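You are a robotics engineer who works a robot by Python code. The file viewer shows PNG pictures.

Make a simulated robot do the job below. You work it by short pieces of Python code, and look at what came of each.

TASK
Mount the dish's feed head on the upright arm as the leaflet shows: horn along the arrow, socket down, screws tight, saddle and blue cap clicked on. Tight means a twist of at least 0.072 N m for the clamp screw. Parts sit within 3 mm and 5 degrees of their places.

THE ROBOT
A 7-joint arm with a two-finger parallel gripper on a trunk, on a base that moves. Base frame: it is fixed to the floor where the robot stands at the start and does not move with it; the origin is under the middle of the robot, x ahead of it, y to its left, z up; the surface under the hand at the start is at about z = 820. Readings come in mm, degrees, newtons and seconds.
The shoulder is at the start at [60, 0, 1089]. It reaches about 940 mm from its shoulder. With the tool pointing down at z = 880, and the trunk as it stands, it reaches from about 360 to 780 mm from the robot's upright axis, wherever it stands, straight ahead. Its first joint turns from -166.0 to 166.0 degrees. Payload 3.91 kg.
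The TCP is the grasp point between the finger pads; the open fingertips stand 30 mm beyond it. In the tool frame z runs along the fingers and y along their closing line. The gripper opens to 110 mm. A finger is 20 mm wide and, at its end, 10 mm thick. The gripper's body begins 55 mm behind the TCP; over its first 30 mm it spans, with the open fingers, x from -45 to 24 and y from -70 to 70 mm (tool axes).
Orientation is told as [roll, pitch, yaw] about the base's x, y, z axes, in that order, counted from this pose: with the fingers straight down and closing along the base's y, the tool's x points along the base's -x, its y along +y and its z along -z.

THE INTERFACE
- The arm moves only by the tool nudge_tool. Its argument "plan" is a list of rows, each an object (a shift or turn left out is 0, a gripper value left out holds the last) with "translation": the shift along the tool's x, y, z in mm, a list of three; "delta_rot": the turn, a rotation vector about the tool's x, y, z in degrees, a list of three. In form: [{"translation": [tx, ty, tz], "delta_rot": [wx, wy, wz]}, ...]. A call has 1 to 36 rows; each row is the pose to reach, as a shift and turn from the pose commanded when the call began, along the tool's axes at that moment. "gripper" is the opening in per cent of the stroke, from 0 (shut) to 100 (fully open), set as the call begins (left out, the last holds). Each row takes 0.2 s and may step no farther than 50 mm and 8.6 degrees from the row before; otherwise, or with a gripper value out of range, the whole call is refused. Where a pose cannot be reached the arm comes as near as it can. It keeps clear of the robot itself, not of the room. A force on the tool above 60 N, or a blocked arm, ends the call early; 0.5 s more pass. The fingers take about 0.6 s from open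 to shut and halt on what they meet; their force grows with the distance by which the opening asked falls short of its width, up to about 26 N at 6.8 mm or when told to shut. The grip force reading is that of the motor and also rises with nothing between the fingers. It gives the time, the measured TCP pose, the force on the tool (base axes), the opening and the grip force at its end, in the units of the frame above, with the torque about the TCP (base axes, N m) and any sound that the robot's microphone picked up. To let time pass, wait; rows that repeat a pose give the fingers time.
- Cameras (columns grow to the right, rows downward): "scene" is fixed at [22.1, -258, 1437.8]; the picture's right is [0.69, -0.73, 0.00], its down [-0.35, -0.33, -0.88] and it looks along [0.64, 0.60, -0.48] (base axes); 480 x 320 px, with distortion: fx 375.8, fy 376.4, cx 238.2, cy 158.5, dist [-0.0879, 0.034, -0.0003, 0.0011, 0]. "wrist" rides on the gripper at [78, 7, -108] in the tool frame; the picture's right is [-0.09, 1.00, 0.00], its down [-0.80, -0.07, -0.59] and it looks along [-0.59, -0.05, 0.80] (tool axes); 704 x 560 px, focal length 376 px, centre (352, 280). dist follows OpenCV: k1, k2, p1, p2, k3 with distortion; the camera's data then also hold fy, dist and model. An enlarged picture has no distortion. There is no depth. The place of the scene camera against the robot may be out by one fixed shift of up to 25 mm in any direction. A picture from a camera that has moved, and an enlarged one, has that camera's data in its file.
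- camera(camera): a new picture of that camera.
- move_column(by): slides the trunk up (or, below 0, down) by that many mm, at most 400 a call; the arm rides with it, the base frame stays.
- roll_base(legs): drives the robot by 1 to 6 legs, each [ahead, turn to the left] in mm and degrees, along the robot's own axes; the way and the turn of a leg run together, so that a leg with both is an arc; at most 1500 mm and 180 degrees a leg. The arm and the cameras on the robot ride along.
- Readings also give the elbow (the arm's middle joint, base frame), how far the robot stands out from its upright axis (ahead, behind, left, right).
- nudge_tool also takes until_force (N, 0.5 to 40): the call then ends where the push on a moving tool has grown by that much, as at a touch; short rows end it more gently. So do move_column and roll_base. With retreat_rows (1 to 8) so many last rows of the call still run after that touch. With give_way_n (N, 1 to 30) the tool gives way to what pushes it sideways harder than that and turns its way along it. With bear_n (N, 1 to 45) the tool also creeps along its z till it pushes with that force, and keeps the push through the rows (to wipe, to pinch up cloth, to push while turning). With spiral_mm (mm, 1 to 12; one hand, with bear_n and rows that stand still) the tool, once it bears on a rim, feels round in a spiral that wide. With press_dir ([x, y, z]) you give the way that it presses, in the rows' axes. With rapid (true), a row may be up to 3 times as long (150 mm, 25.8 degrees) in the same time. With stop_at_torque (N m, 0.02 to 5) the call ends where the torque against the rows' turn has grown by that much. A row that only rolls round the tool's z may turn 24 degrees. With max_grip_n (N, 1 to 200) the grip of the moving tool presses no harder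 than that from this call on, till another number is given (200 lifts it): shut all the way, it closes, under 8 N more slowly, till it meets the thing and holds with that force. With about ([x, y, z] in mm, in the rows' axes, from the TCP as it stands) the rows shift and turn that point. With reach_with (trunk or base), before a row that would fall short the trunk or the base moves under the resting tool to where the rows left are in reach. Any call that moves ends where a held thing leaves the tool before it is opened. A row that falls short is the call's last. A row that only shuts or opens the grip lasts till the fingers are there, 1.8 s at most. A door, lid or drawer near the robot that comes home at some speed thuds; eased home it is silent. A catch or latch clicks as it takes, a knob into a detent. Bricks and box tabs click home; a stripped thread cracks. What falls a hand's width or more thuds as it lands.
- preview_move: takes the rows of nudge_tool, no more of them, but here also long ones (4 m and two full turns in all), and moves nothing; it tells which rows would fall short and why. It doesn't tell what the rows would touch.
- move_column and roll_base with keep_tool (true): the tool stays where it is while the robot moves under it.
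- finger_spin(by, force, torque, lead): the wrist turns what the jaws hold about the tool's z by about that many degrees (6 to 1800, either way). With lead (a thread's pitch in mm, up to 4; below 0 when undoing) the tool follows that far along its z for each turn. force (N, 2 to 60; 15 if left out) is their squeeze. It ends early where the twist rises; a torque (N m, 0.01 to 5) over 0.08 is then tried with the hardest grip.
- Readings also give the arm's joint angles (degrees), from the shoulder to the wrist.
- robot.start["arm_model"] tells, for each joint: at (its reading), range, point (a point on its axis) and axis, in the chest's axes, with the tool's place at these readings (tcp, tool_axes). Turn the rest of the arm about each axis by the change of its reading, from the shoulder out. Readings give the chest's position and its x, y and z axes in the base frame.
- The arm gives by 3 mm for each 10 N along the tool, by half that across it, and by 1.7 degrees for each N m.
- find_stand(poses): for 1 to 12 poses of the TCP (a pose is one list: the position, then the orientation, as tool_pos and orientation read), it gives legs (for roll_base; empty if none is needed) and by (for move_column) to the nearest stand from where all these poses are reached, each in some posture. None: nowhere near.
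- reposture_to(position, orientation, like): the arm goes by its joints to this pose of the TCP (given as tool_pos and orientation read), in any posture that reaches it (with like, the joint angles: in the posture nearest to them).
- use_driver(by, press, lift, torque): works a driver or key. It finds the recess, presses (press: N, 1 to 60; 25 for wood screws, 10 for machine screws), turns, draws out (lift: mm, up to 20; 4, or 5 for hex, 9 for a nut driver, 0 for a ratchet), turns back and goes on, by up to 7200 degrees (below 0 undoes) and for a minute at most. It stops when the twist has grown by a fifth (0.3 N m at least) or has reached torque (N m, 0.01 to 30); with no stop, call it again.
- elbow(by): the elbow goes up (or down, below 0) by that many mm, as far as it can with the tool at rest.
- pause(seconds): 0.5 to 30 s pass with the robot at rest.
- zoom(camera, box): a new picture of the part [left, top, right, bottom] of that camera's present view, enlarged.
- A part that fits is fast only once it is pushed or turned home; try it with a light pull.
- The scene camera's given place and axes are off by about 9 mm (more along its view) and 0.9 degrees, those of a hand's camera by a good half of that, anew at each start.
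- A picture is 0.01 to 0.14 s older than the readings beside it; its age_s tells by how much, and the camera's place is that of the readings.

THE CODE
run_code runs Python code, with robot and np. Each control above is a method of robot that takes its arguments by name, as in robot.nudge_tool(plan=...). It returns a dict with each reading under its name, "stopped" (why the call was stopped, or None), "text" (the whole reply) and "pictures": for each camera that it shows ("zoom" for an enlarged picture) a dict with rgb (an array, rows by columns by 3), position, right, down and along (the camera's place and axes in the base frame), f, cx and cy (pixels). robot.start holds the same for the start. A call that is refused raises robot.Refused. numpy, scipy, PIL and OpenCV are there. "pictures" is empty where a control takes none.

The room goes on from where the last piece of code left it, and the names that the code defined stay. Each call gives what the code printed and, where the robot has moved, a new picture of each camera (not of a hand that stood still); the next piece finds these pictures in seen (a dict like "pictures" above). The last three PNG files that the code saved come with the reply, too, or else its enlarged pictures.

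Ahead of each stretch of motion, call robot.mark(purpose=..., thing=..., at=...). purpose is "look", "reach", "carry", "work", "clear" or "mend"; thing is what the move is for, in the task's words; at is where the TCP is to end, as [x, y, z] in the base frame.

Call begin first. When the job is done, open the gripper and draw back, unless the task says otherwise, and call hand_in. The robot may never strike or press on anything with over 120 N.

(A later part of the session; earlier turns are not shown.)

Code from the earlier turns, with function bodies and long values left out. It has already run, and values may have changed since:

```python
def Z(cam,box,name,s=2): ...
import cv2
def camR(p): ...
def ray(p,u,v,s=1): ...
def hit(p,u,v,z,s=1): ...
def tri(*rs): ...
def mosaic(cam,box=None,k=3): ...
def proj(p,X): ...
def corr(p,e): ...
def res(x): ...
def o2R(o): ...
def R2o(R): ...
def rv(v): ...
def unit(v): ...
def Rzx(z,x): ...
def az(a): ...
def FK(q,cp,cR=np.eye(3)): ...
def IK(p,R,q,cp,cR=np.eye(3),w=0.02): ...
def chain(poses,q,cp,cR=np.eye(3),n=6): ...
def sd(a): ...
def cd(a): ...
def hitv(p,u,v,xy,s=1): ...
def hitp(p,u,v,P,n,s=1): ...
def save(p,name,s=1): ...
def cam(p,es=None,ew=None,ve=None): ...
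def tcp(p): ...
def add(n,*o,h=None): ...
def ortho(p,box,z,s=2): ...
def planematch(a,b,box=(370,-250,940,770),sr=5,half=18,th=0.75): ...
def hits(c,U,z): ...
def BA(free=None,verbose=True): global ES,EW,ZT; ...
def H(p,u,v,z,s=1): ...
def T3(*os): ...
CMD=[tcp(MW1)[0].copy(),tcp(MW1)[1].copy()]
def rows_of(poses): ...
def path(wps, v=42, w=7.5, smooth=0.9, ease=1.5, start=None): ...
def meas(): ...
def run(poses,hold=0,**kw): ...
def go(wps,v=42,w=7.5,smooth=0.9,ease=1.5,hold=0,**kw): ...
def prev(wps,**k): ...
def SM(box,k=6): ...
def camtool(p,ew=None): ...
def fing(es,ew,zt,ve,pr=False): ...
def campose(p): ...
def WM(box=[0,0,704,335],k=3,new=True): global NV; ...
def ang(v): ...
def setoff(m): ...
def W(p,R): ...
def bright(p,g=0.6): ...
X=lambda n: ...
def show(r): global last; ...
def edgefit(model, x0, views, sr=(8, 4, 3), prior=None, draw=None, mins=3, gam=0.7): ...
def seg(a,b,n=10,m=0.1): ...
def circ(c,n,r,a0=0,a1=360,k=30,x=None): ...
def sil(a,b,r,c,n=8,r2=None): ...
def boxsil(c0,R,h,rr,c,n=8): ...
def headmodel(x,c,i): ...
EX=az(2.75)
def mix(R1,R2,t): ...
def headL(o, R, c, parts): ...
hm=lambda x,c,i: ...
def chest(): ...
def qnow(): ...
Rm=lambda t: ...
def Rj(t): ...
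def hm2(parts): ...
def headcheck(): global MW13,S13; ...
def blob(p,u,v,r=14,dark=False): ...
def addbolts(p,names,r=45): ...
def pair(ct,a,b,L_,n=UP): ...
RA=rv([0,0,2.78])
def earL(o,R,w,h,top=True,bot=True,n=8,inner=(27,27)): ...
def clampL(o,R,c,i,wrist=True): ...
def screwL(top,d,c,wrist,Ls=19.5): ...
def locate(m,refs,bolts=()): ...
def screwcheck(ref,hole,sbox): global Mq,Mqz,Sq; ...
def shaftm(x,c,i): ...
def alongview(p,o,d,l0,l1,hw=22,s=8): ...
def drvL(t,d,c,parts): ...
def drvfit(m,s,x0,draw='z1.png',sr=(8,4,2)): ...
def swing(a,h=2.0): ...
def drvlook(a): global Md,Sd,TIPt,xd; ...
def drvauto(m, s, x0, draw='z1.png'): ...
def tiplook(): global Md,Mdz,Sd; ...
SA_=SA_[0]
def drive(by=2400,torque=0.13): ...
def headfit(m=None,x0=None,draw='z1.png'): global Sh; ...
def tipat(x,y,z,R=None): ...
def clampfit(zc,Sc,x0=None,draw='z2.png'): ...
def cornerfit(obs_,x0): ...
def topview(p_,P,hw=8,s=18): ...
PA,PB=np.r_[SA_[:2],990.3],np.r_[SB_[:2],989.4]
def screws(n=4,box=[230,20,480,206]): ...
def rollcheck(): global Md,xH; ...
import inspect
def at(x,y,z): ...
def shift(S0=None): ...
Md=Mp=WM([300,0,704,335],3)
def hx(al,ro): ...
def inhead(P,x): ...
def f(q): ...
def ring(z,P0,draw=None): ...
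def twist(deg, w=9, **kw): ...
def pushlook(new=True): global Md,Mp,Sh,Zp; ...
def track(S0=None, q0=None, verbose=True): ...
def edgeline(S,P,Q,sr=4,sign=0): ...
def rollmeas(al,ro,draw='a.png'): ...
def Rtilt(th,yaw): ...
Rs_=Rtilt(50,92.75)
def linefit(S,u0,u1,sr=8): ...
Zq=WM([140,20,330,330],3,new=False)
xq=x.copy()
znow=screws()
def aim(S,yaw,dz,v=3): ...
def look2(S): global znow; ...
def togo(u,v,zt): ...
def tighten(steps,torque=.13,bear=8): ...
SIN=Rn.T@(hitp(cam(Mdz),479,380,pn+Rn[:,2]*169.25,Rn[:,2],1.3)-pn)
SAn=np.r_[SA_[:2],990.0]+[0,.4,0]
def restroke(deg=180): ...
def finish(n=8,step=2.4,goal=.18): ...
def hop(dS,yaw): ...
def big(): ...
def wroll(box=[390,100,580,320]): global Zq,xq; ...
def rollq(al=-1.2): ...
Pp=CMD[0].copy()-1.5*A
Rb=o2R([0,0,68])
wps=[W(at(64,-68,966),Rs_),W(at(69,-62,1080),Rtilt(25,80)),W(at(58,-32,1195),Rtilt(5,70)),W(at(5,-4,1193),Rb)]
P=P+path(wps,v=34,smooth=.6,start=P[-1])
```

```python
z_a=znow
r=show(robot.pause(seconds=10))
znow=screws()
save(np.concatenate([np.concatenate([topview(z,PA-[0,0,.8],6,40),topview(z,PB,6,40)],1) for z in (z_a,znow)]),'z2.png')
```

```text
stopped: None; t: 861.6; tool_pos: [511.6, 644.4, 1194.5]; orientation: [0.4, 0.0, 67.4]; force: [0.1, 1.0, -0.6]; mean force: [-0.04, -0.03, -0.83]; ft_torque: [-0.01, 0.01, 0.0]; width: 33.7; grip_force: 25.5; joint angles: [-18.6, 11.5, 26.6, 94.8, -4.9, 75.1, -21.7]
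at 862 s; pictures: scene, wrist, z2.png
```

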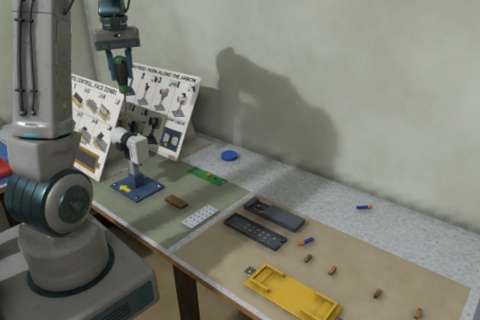

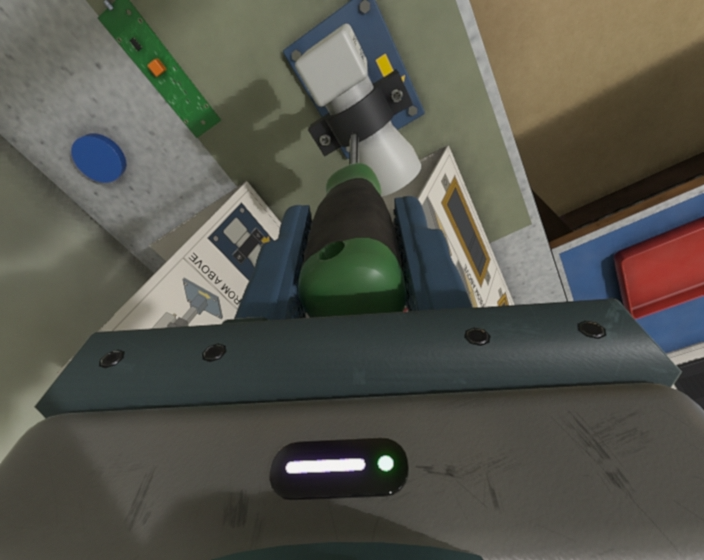

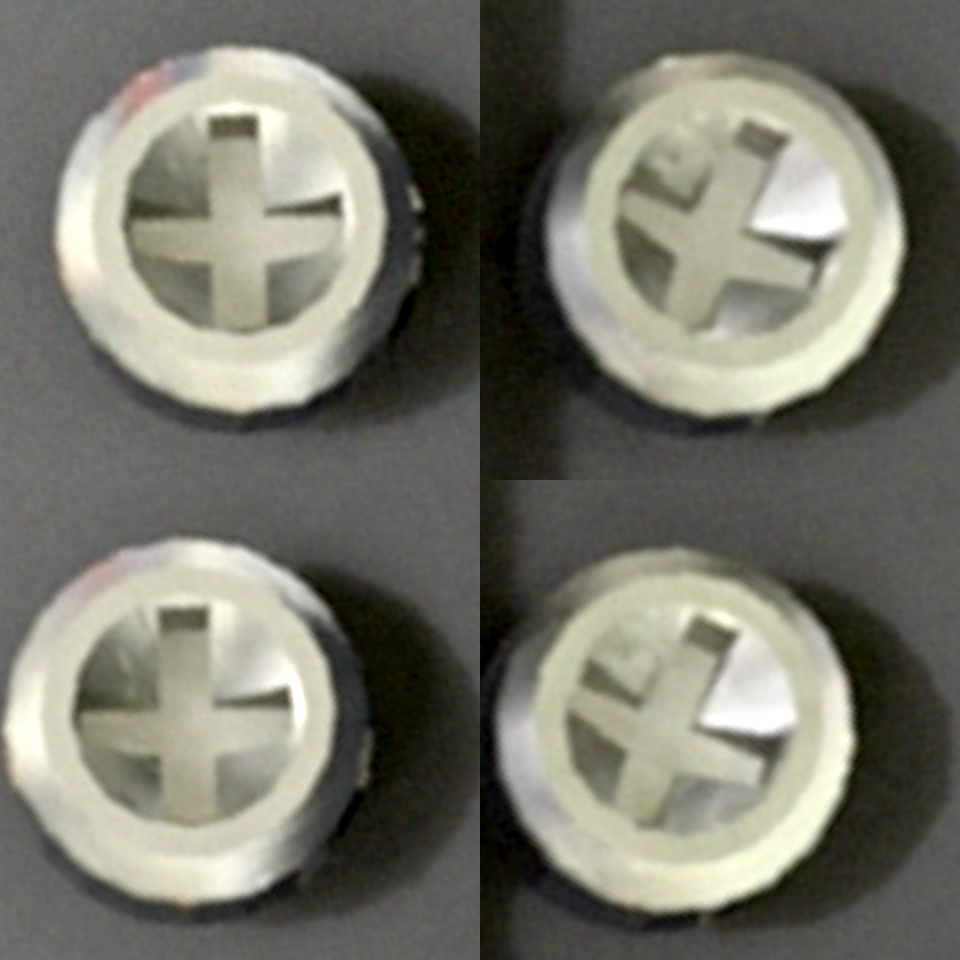

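```python
SAn=np.r_[SA_[:2],989.5]+[0,.4,0]
pn,Rn=tcp(z_a);dR=rv([0,0,2.6]);d=SAn-dR@Rn@SIN-pn;p1=CMD[0]+d
wps=[(p1+[3,0,29],dR@CMD[1]),(p1+[-.5,0,8],None)]
robot.mark(purpose='reach',thing='clamp screw',at=list(wps[-1][0]))
r=go(wps,v=14,smooth=.5,hold=2);look2(SAn);big()
```

```text
stopped: None; t: 863.2; tool_pos: [474.5, 643.9, 1166.2]; orientation: [0.3, 0.0, 70.0]; force: [0.5, 0.0, -1.2]; mean force: [0.21, 0.35, -0.57]; ft_torque: [-0.03, 0.01, 0.02]; width: 33.7; grip_force: 25.5; joint angles: [-19.5, 8.2, 27.8, 103.7, -3.8, 69.2, -21.9]
  cmd [ 471.08  641.8  1167.28] [ 0.   0.  70.6] meas-cmd [ 3.42  2.1  -1.08] [ 0.1   0.28 -0.6 ]
tcp [ 476.08  643.67 1165.2 ] [ 0.34  0.05 70.  ] tip [475.07 646.03 992.5 ]
to go [-0.78 -0.36 -6.45]
at 863 s; pictures: scene, wrist, z1.png, s.png, z2.png
```

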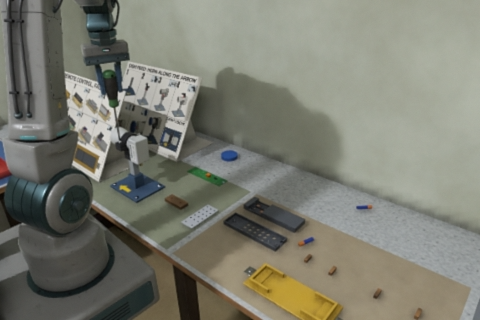

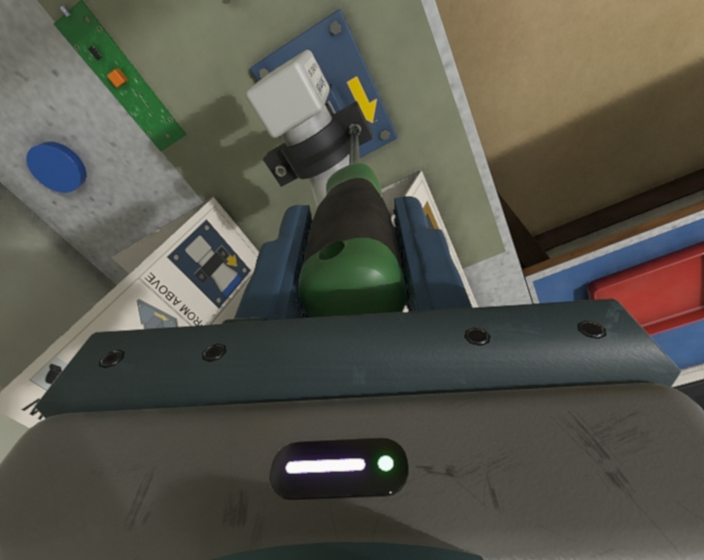

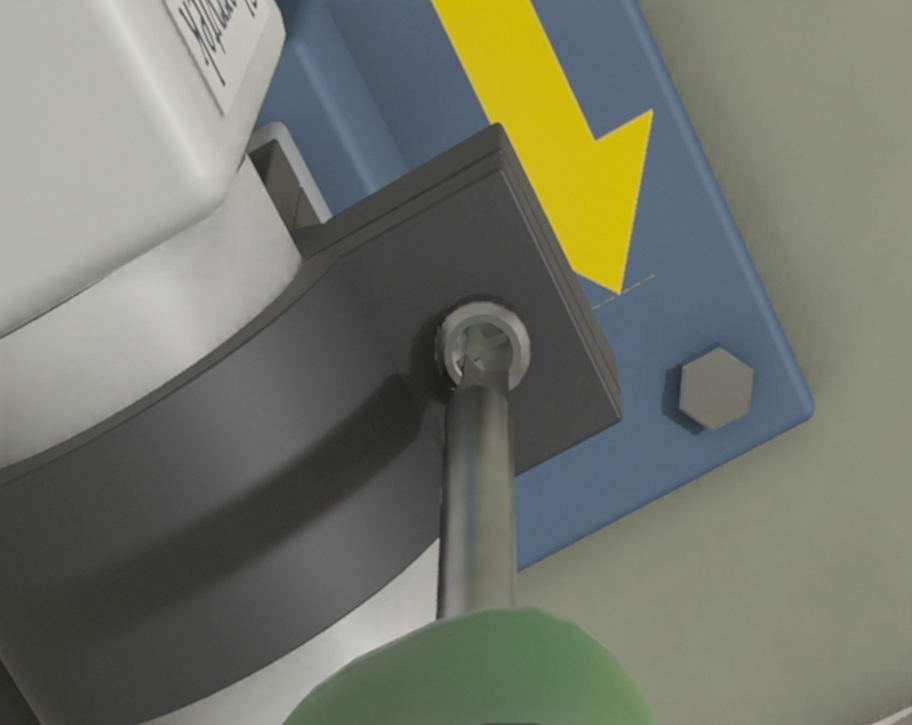

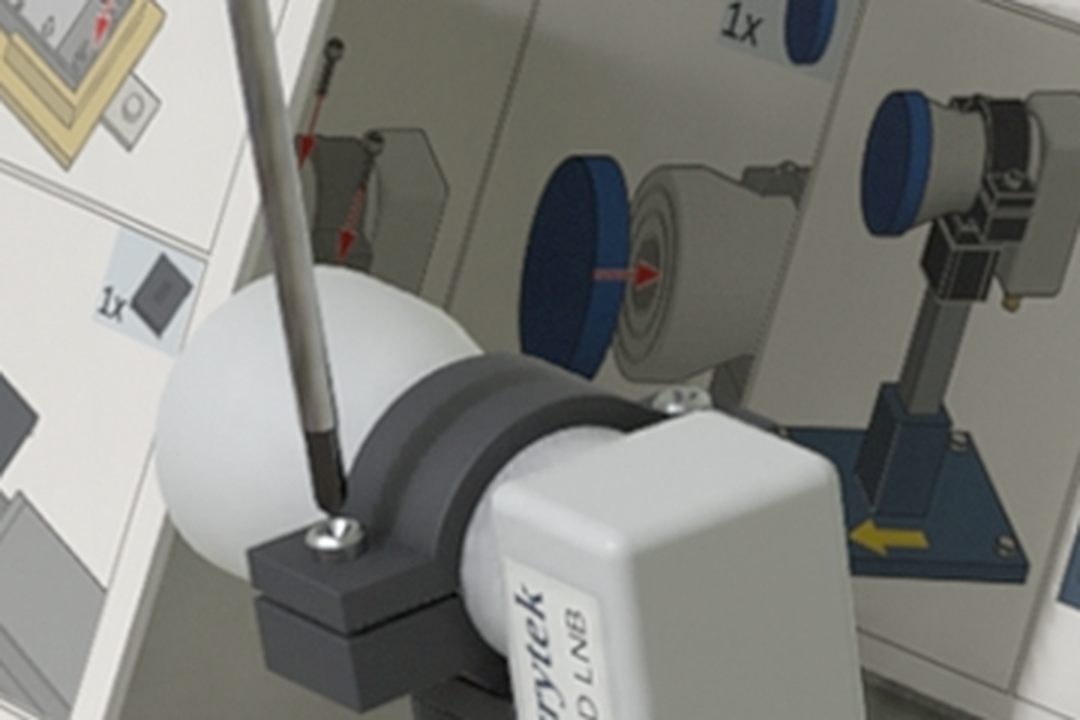

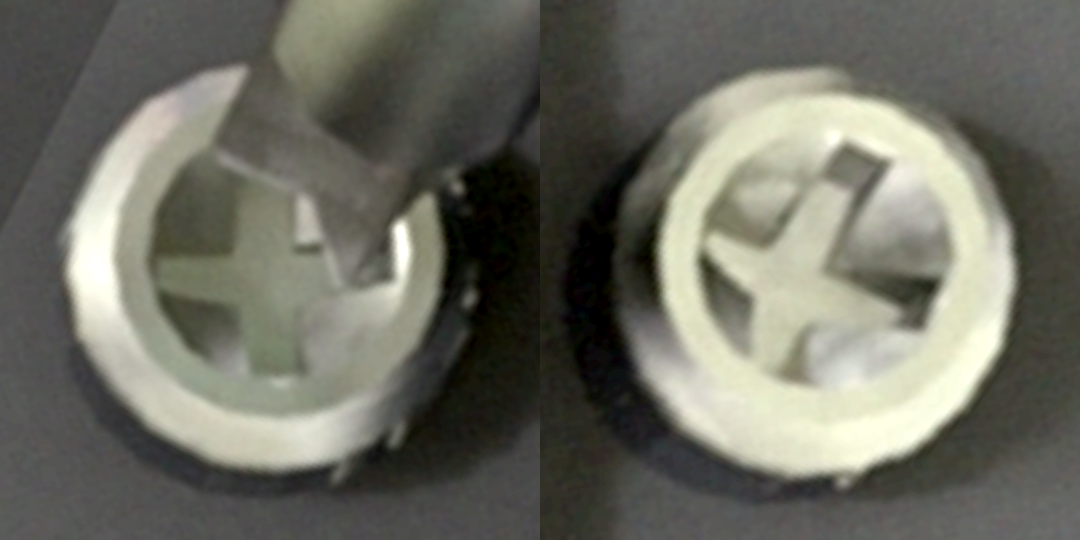

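```python
d=togo(485,350,175.5)
p1=CMD[0]+[d[0],d[1],0]
P=path([(p1+[0,0,-1.5],None)],v=1.2,ease=.5);P+=path([(p1+[0,0,-13],None)],v=1.0,ease=.5,start=P[-1])
robot.mark(purpose='work',thing='clamp screw',at=list(p1+[0,0,-7]))
r=run(P,until_force=4)
if r['stopped']:
    r=finish(7,step=3.2,goal=.165)
    if r['ft_torque'][2]>=.14:
        p0,Rc=meas();CMD[0],CMD[1]=p0-[0,0,2.4],Rc
        robot.mark(purpose='clear',thing='clamp screw',at=list(p0+[0,0,32]))
        P=path([(p0+[0,0,6],rv([0,0,3])@Rc)],v=4,w=2,ease=.5);P+=path([(p0+[2,-3,33],rv([0,0,12])@Rc)],v=10,ease=1,start=P[-1])
        r=run(P,hold=2)
look2(SAn);big();rollmeas(-1,1,draw=None);x=headfit(Md,draw=None)
```

```text
to go [-1.01 -0.7  -6.25]
stopped: stopped in row 9: the force on the tool changed by as much as was asked; the commanded pose now lies on the row's line, as far along as the tool got; t: 865.6; tool_pos: [470.5, 643.6, 1161.8]; orientation: [-0.1, -0.1, 70.0]; force: [0.3, -1.2, -1.9]; ft_torque: [-0.16, 0.0, 0.0]; width: 33.7; grip_force: 26.0; joint angles: [-19.7, 7.8, 27.9, 104.7, -4.1, 68.3, -21.5]
  cmd [ 470.5  643.6 1161.8] [-0.1 -0.1 70. ] meas-cmd [0. 0. 0.] [0. 0. 0.]
866.4 yaw 66.9 z 1160.7 Fz 10.3 Tz 0.0 w 33.7 None None
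867.3 yaw 63.7 z 1159.7 Fz 6.4 Tz 0.0 w 33.7 None None
868.1 yaw 60.7 z 1160.0 Fz 7.8 Tz 0.0 w 33.7 None None
869.0 yaw 57.4 z 1160.0 Fz 7.1 Tz 0.01 w 33.7 None None
869.9 yaw 54.3 z 1160.0 Fz 9.4 Tz 0.04 w 33.7 None None
870.7 yaw 50.8 z 1160.3 Fz 10.0 Tz 0.01 w 33.7 None None
871.8 yaw 47.6 z 1160.3 Fz 9.3 Tz 0.02 w 33.7 None None
stopped: None; t: 871.8; tool_pos: [470.7, 643.3, 1160.3]; orientation: [-0.1, -0.3, 47.6]; force: [0.2, 0.0, 9.3]; ft_torque: [-0.16, -0.26, 0.02]; width: 33.7; grip_force: 26.0; joint angles: [-21.5, 7.6, 25.9, 105.1, -3.7, 67.8, 0.6]
tcp [ 472.38  643.16 1159.82] [-0.16 -0.28 47.56] tip [474.13 645.45 987.13]
to go [ 0.54  0.07 -1.08]
label rear edge roll 3.96 res 0.05
box left roll 3.80 res 0.05
box right roll 4.15 res 0.10
post left roll -0.21 res 0.00
post right roll -0.69 res 0.11
post mid roll 0.20 res 0.10
fit [506.83 644.46 978.93  -0.32   3.96   0.02] median px 0.28 n [68, 55]
head offset (across, along, up) [-0.03 -1.31 -0.08] pitch, roll, yaw [-0.13  3.97  0.02]
at 872 s; pictures: scene, wrist, z1.png, s.png, z2.png
```

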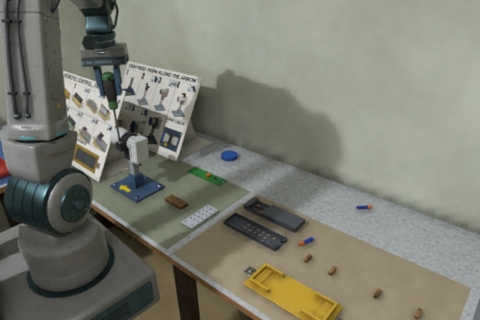

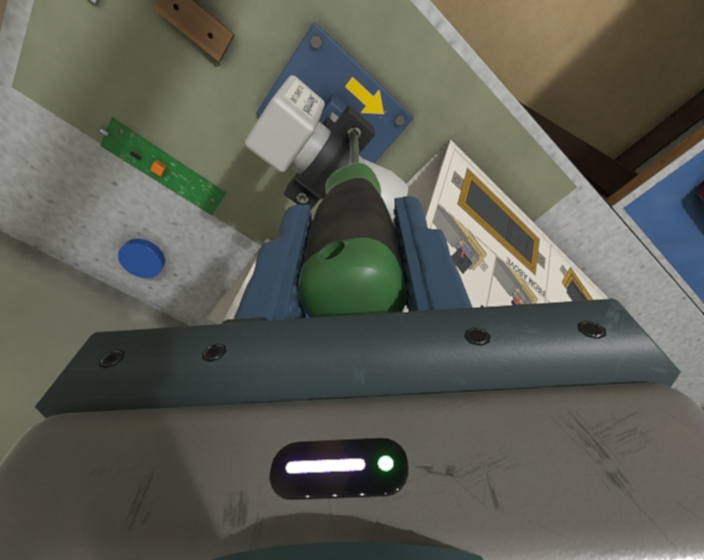

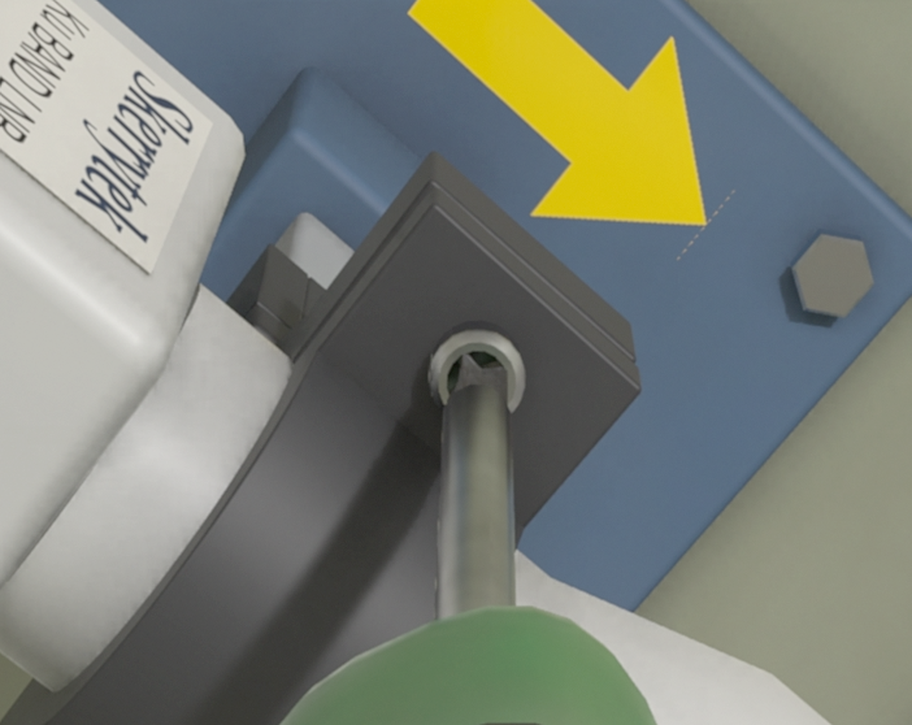

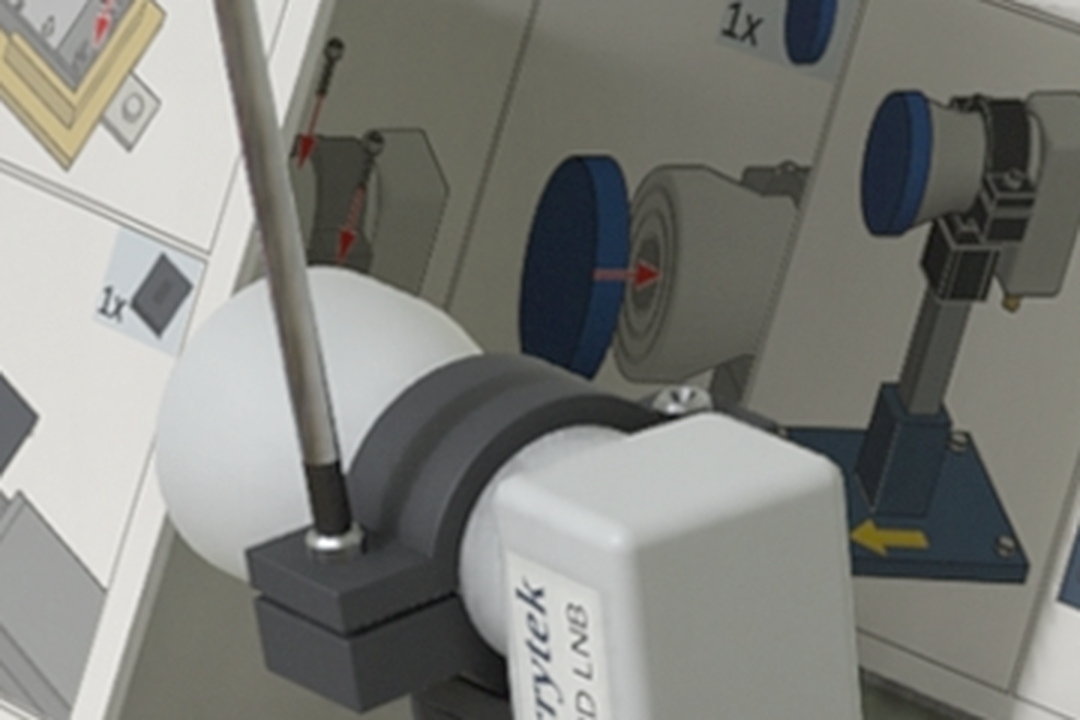

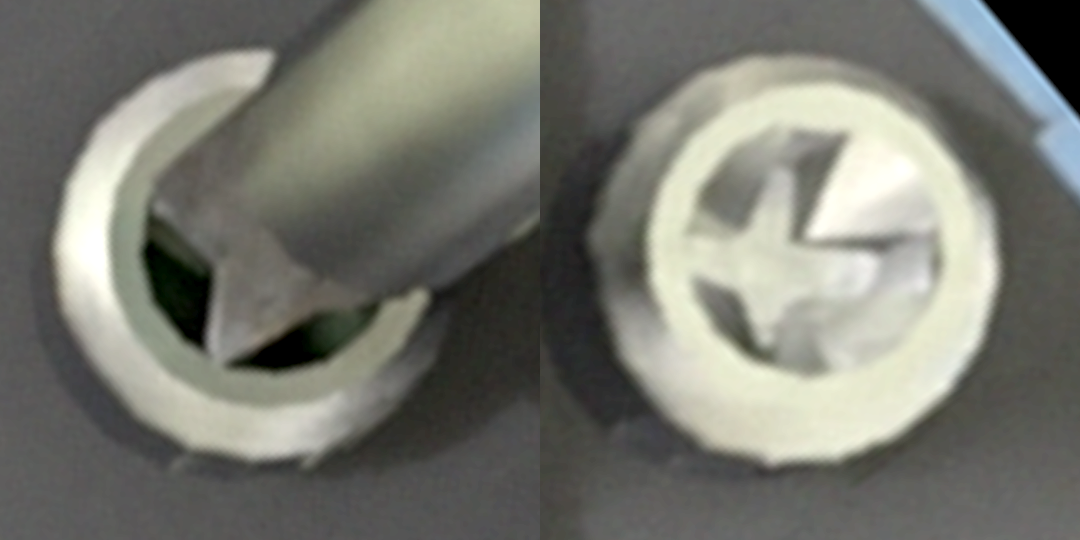

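```python
def profile(steps,goal=.15,bear=6):
    for step in steps:
        n=max(2,int(np.ceil(step/4)));rows=[{'delta_rot':[0,0,step*(i+1)/n]} for i in range(n)]
        r=robot.nudge_tool(plan=rows,about=[float(SIN[0]),float(SIN[1]),0.],bear_n=bear,stop_at_torque=.17)
        print(r['t'],'yaw',r['orientation'][2],'z',r['tool_pos'][2],'F',r['force'],'Tz',r['ft_torque'][2],r['stopped'],[v for k,v in r.items() if 'sound' in k or 'heard' in k])
        if r['ft_torque'][2]>=goal or r['stopped']: break
    show(r);CMD[0],CMD[1]=meas();return r
r=profile([16,16,16,12,8,8,8,8,8,12,16,16])
look2(SAn);big();rollmeas(-1,4,draw=None)
```

```text
873.0 yaw 31.8 z 1159.9 F [1.1, -0.9, 5.4] Tz 0.06 None []
874.3 yaw 16.0 z 1159.9 F [1.1, -0.5, 4.8] Tz 0.05 None []
875.5 yaw -0.1 z 1159.8 F [2.5, -1.2, 4.7] Tz 0.07 None []
876.7 yaw -12.1 z 1160.2 F [1.2, -0.6, 4.9] Tz 0.11 None []
877.5 yaw -19.7 z 1160.5 F [1.0, -0.1, 5.1] Tz 0.08 None []
878.4 yaw -28.1 z 1160.4 F [0.9, -1.4, 5.4] Tz 0.09 None []
879.2 yaw -35.9 z 1160.4 F [1.0, -1.4, 5.4] Tz 0.11 None []
880.1 yaw -44.1 z 1161.0 F [1.0, -0.3, 4.1] Tz 0.12 None []
880.9 yaw -52.0 z 1161.0 F [1.6, -0.3, 4.9] Tz 0.12 None []
881.9 yaw -64.0 z 1161.0 F [2.4, 0.2, 5.2] Tz 0.14 None []
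883.1 yaw -79.9 z 1159.8 F [2.5, -0.1, 4.5] Tz 0.13 None []
884.3 yaw -95.8 z 1159.8 F [1.9, 0.2, 4.5] Tz 0.14 None []
stopped: None; t: 884.3; tool_pos: [469.1, 645.8, 1159.8]; orientation: [0.7, 0.4, -95.8]; force: [1.9, 0.2, 4.5]; ft_torque: [-0.01, -0.35, 0.14]; width: 33.7; grip_force: 26.6; joint angles: [-32.3, 7.2, 14.3, 105.1, -2.2, 67.3, 142.9]
tcp [ 471.63  645.92 1158.98] [  0.69   0.37 -95.75] tip [474.34 644.73 986.29]
to go [-0.17 -0.93 -0.25]
label rear edge roll 5.33 res 0.10
box left roll 5.26 res 0.05
box right roll 5.46 res 0.10
post left roll -0.19 res 0.05
post right roll 1.60 res 0.20
post mid roll 0.16 res 0.10
at 884 s; pictures: scene, wrist, z1.png, s.png, z2.png
```

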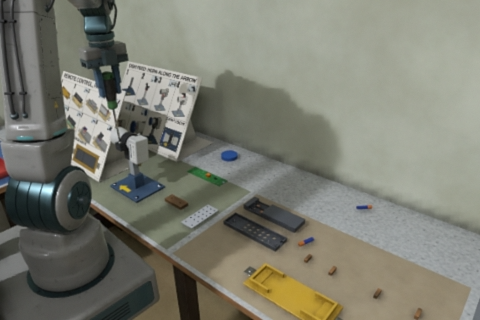

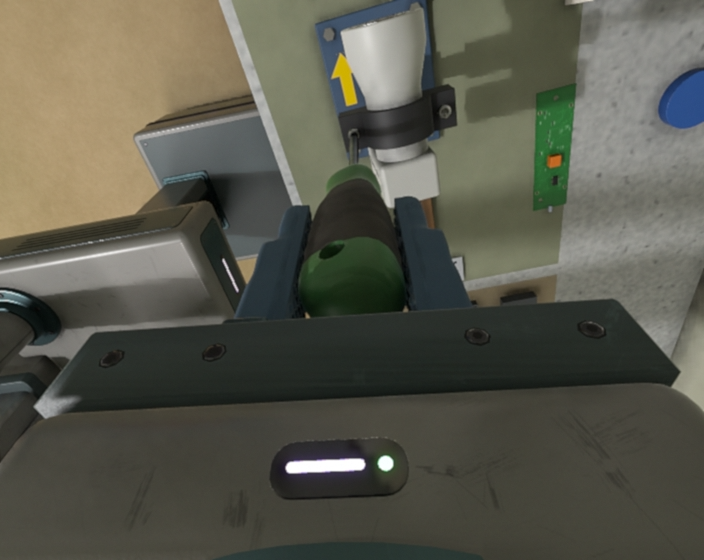

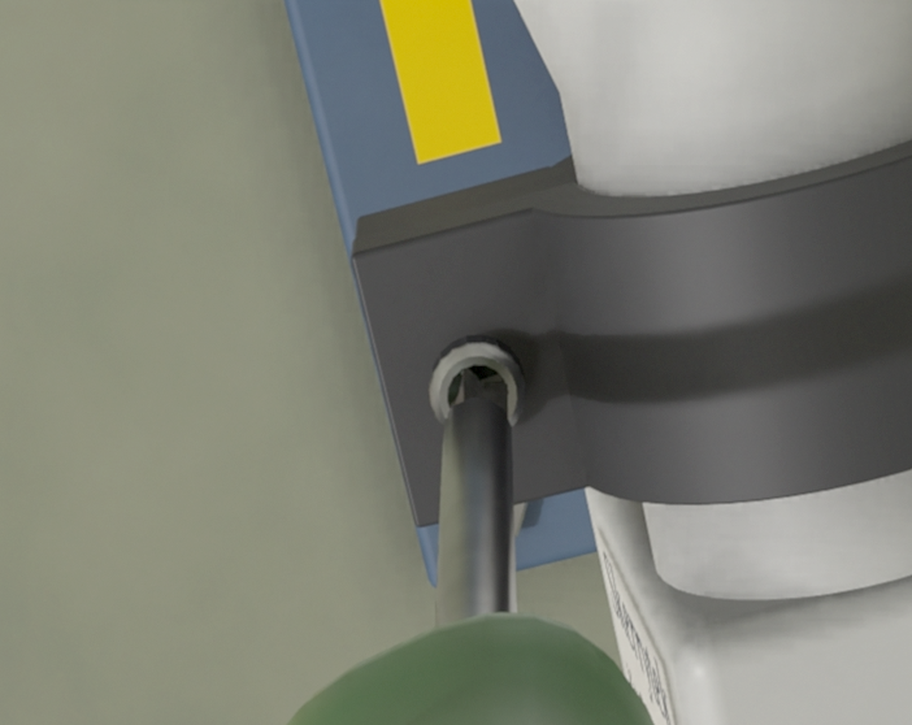

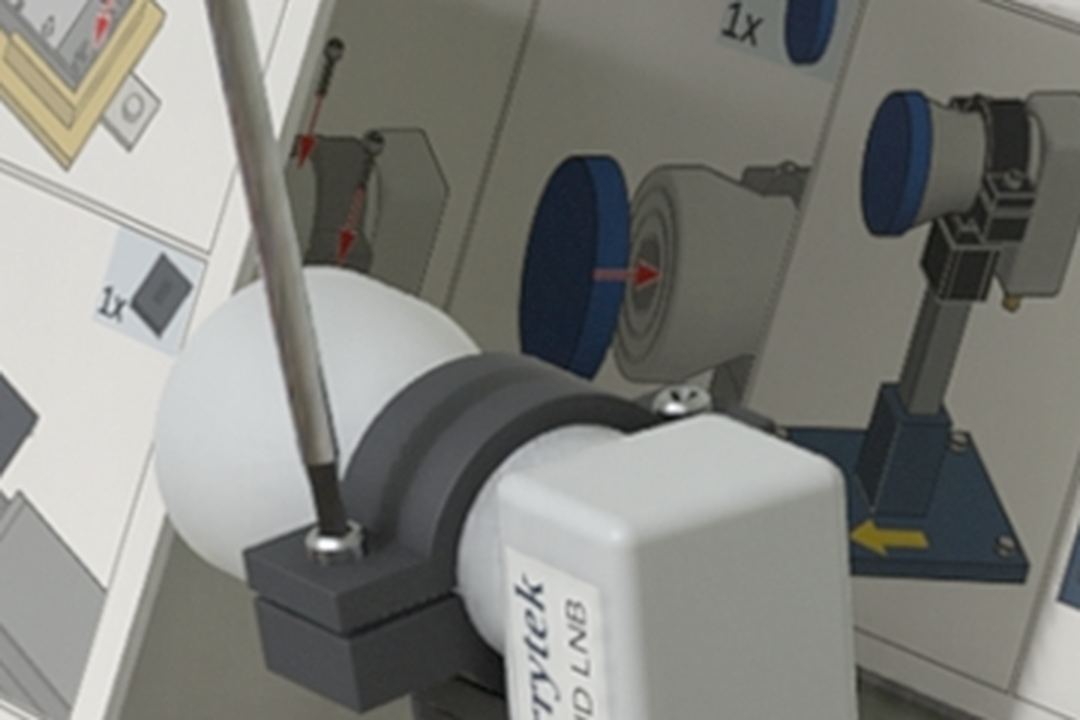

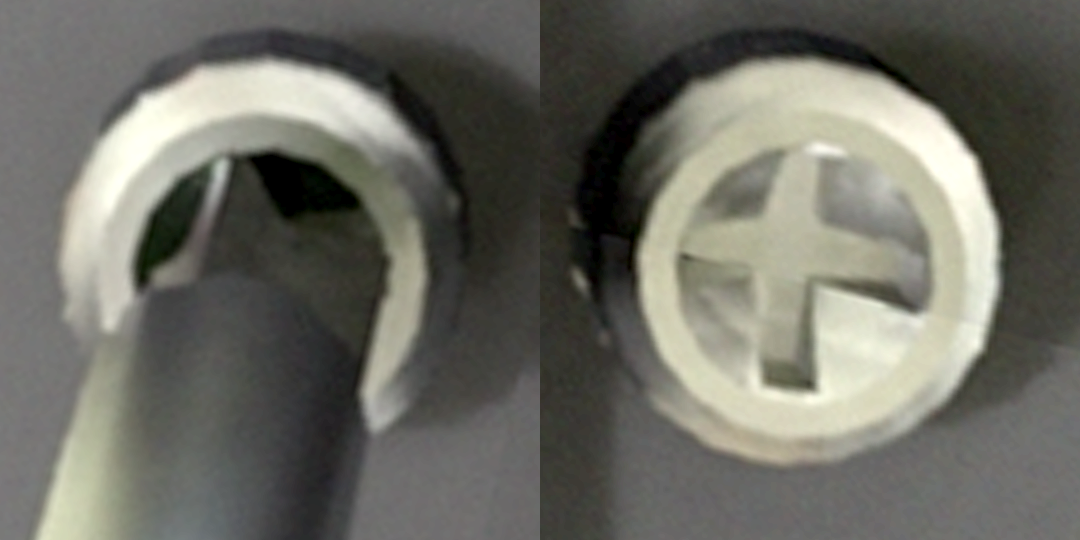

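```python
robot.mark(purpose='mend',thing='clamp screw',at=list(CMD[0]))
n=15;Rc=meas()[1];sh=Rc.T@np.array([1.5,0,0])
rows=[{'translation':[float(v) for v in sh*min(1,(i+1)/4)+[0,0,-.3*(i+1)/n]],'delta_rot':[0,0,-165*(i+1)/n]} for i in range(n)]
r=show(robot.nudge_tool(plan=rows,about=[float(SIN[0]),float(SIN[1]),0.],bear_n=6))
p0,Rc=meas();CMD[0],CMD[1]=p0-[0,0,1.8],Rc;AOUT=(p0.copy(),Rc.copy())
wps=[(p0+[0,0,12],Rc),W(at(-60,-30,1178),Rtilt(5,73)),W(at(-69,-62,1080),Rtilt(25,82)),W(at(-65,-67,972),Rtilt(48,92)),W(at(-58,-65,958),Rs_)]
P=path(wps[:1],v=6,ease=1)[:-1];P=P+path(wps,v=26,smooth=.6,start=P[-1])
robot.mark(purpose='mend',thing='feed head',at=list(wps[-1][0]))
r=run(P,hold=2)
wroll([150,100,330,325]);p,R=tcp(Zq);print('finger corner',[inhead(p+R@[a,-27.1,b],xq) for a,b in((10,28),(-10,28),(0,3))])
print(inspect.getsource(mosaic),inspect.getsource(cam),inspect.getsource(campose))
```

```text
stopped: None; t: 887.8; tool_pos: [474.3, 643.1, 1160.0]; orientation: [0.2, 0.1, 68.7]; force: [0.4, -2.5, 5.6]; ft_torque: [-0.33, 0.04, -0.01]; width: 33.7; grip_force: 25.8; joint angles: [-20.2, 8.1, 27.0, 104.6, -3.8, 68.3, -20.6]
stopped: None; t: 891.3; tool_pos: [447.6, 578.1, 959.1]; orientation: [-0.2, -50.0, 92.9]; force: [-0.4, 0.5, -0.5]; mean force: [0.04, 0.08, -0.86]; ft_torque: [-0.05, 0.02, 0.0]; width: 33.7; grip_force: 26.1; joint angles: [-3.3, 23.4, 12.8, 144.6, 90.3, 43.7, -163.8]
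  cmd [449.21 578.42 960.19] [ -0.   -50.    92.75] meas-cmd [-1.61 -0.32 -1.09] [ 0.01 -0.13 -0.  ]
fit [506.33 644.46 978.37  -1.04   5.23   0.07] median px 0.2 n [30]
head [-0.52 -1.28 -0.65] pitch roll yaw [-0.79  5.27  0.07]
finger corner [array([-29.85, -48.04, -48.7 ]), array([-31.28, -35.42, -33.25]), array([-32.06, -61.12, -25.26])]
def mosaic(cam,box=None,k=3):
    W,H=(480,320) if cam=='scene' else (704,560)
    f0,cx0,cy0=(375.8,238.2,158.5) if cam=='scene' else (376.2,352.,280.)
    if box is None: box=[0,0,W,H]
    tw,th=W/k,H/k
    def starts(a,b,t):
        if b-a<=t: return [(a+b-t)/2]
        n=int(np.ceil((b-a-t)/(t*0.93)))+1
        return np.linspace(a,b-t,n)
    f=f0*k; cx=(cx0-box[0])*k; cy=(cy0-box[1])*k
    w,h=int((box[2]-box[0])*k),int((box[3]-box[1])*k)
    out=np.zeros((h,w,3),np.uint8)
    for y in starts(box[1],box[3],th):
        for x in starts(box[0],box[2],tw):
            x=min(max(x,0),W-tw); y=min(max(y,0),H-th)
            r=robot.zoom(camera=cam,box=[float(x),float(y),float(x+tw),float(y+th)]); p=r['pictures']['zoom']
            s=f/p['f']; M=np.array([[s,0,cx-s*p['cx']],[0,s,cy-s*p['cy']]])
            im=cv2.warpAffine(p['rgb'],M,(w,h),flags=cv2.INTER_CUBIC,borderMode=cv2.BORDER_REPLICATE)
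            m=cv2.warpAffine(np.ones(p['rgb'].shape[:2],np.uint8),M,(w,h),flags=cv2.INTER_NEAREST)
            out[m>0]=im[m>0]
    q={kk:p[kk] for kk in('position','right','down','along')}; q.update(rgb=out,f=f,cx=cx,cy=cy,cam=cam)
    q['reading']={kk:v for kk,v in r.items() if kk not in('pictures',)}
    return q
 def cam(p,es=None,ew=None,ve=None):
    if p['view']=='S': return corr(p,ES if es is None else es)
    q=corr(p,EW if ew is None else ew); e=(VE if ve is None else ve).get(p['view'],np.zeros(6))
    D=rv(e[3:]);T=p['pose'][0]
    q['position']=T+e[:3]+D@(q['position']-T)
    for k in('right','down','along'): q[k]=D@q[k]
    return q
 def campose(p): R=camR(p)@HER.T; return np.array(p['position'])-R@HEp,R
at 891 s; pictures: scene, wrist, z1.png, a.png
```

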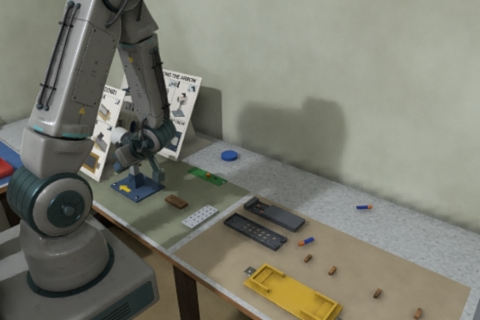

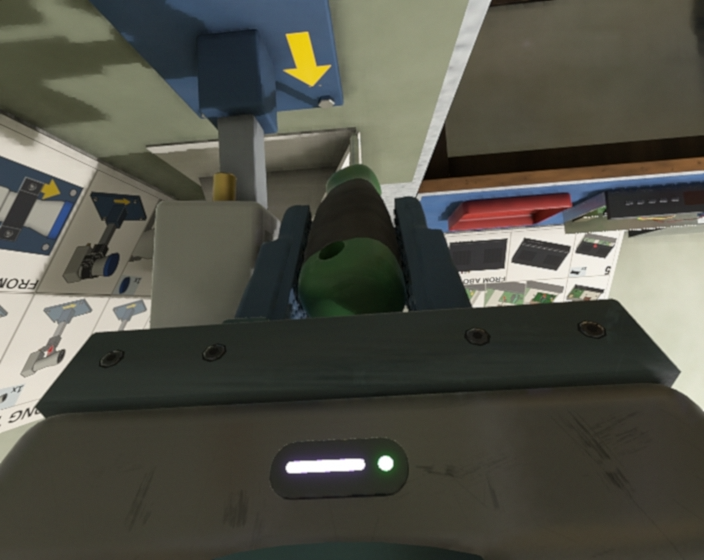

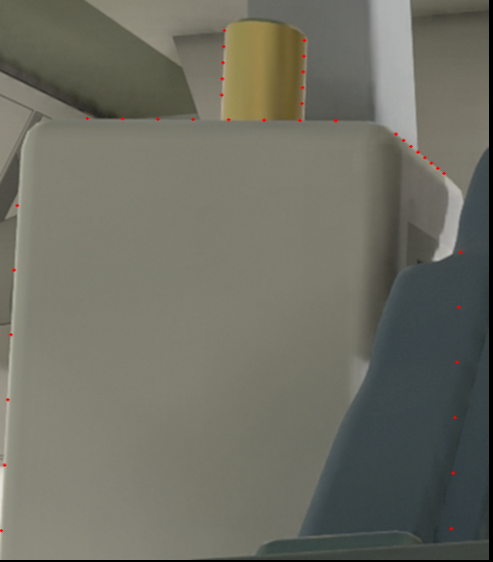

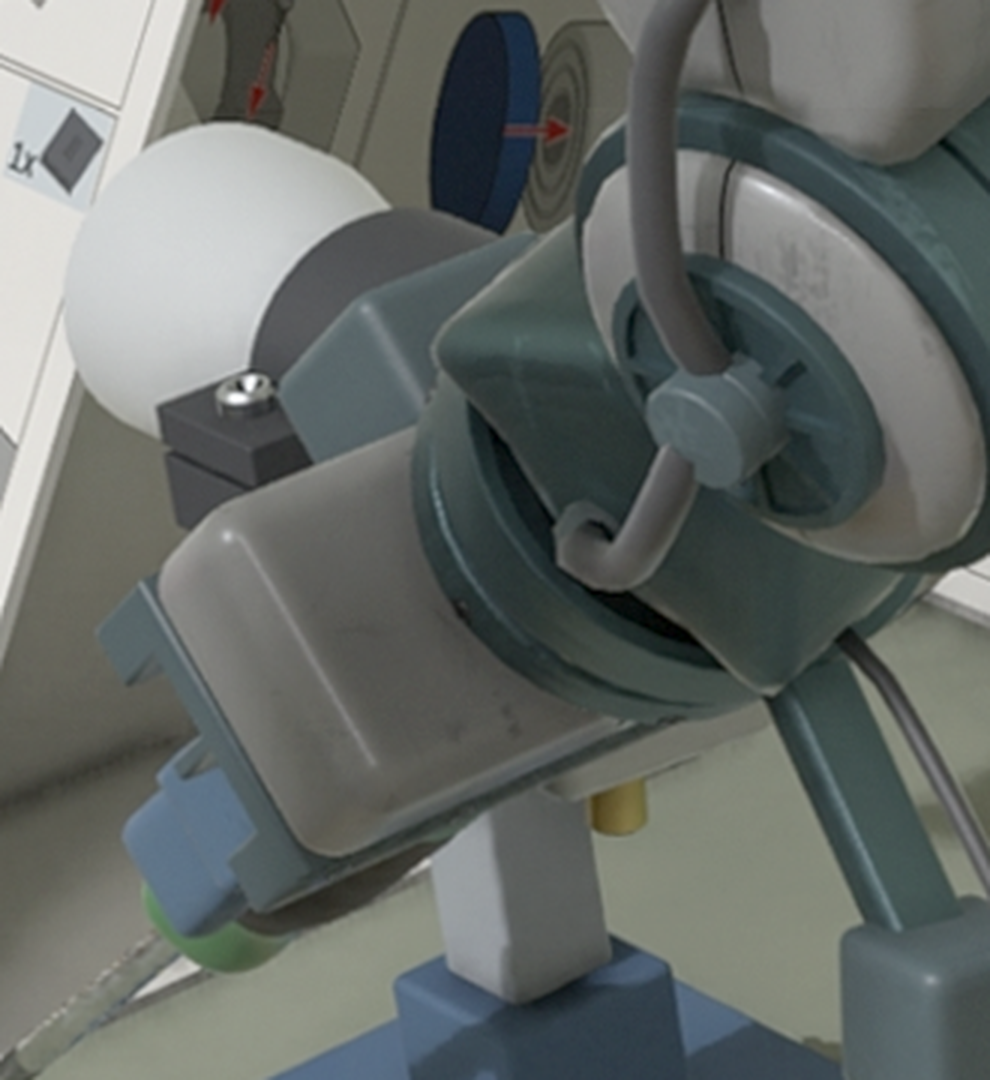

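```python
import time
def fastroll(ro):
    Z=WM([130,140,300,320],3,new=True);c=cam(Z);x=hx(-1.3,ro);L0=np.concatenate(hm2(['bs'])(x,c,0))
    g=cv2.GaussianBlur(bright(Z,.7).astype(np.float32),(0,0),2.5);G=np.minimum(np.sqrt((cv2.Sobel(g,-1,1,0)**2+cv2.Sobel(g,-1,0,1)**2).sum(2)),60)
    O=np.array([ac*EX+[0,0,dz] for ac in np.arange(-3,3.1,.5) for dz in np.arange(-3,3.1,.75)]);U=proj(c,(L0[None]+O[:,None]).reshape(-1,3)).astype(np.float32).reshape(len(O),-1,2)
    x[:3]+=O[cv2.remap(G,U[...,0],U[...,1],cv2.INTER_LINEAR).mean(1).argmax()]
    Wd=lambda p:proj(c,(rv(x[3:])@RA@np.array(p,float)+x[:3])[None])[0]
    N,_,e1=linefit(Z,Wd([-16,-54,-50]),Wd([16,-54,-50]),8);r1=np.degrees(np.arctan((N@EX)/N[2]))
    N,_,e2=linefit(Z,Wd([21.6,-55,-44]),Wd([21.6,-55,-8]),8);r2=np.degrees(np.arctan(-N[2]/(N@EX)))
    return r1,r2,e1,e2
t0=time.time();print(np.round(fastroll(5.2),2),time.time()-t0)
```

```text
[5.25 5.24 0.15 0.1 ] 0.9123725891113281
at 891 s; pictures: 1639_zoom.png
```

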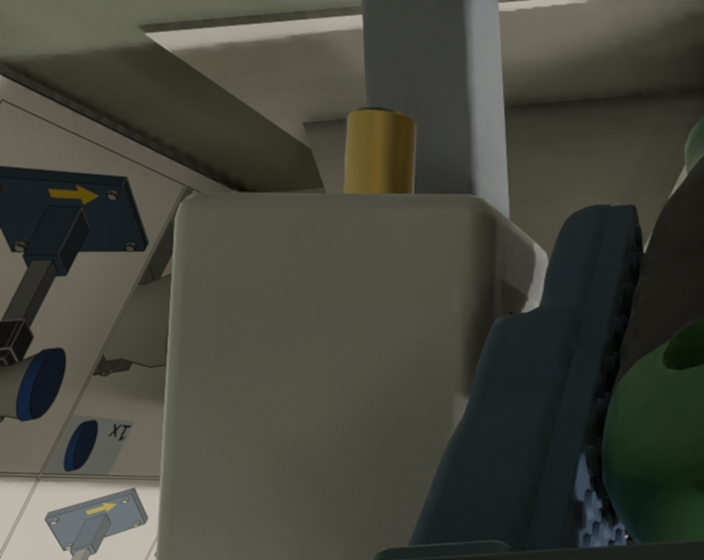

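```python
Pp=CMD[0].copy();s_=12.0
P=path([(Pp+6*EX,None)],v=2.5,ease=.5);P+=path([(Pp+s_*EX-[0,0,1],None)],v=1,ease=.5,start=P[-1])
r=run(P,hold=1);ro=4.5
import io,contextlib
for i in range(12):
    a=fastroll(ro);ro=(a[0]+a[1])/2;print(r['t'],'s',s_,'F',r['force'],'roll',np.round(a,2))
    if ro<=1.0 or abs(r['force'][0])>10 or abs(a[0]-a[1])>1.5: break
    s_+=float(np.clip((ro-1.2)*.45,.25,1.3))
    with contextlib.redirect_stdout(io.StringIO()): r=run([(Pp+s_*EX-[0,0,1+(s_-12)*.4],CMD[1])],hold=1)
    ro-=.6
r=go([(CMD[0]-12*EX,None)],v=8,ease=.3)
print(np.round(fastroll(ro),2));wroll([150,100,330,325])
```

```text
stopped: None; t: 893.5; tool_pos: [454.3, 579.0, 958.6]; orientation: [-0.5, -50.3, 93.3]; force: [-8.2, -2.2, 1.7]; ft_torque: [0.01, -0.15, 0.03]; width: 33.4; grip_force: 25.9; joint angles: [-3.2, 24.2, 12.6, 143.1, 89.2, 43.8, -162.9]
  cmd [461.19 579.   959.19] [ -0.   -50.    92.75] meas-cmd [-6.89  0.   -0.59] [ 0.32 -0.3   0.17]
893.5 s 12.0 F [-8.2, -2.2, 1.7] roll [4.5  4.87 0.18 0.1 ]
894.0 s 13.3 F [-11.8, -3.7, 1.8] roll [4.37 4.66 0.2  0.1 ]
stopped: None; t: 894.9; tool_pos: [450.1, 578.4, 957.6]; orientation: [0.0, -50.1, 92.8]; force: [-0.7, -0.2, -0.2]; ft_torque: [-0.03, -0.01, 0.01]; width: 33.5; grip_force: 26.1; joint angles: [-3.4, 23.8, 12.8, 144.4, 90.4, 43.6, -163.9]
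  cmd [450.51 578.48 958.67] [ -0.   -50.    92.75] meas-cmd [-0.41 -0.08 -1.07] [0.1  0.   0.05]
[4.31 4.24 0.14 0.35]
fit [505.64 645.25 978.74  -0.51   4.39   0.68] median px 0.26 n [32]
head [-1.18 -0.45 -0.28] pitch roll yaw [-0.29  4.41  0.68]
at 895 s; pictures: scene, wrist, z1.png, a.png
```

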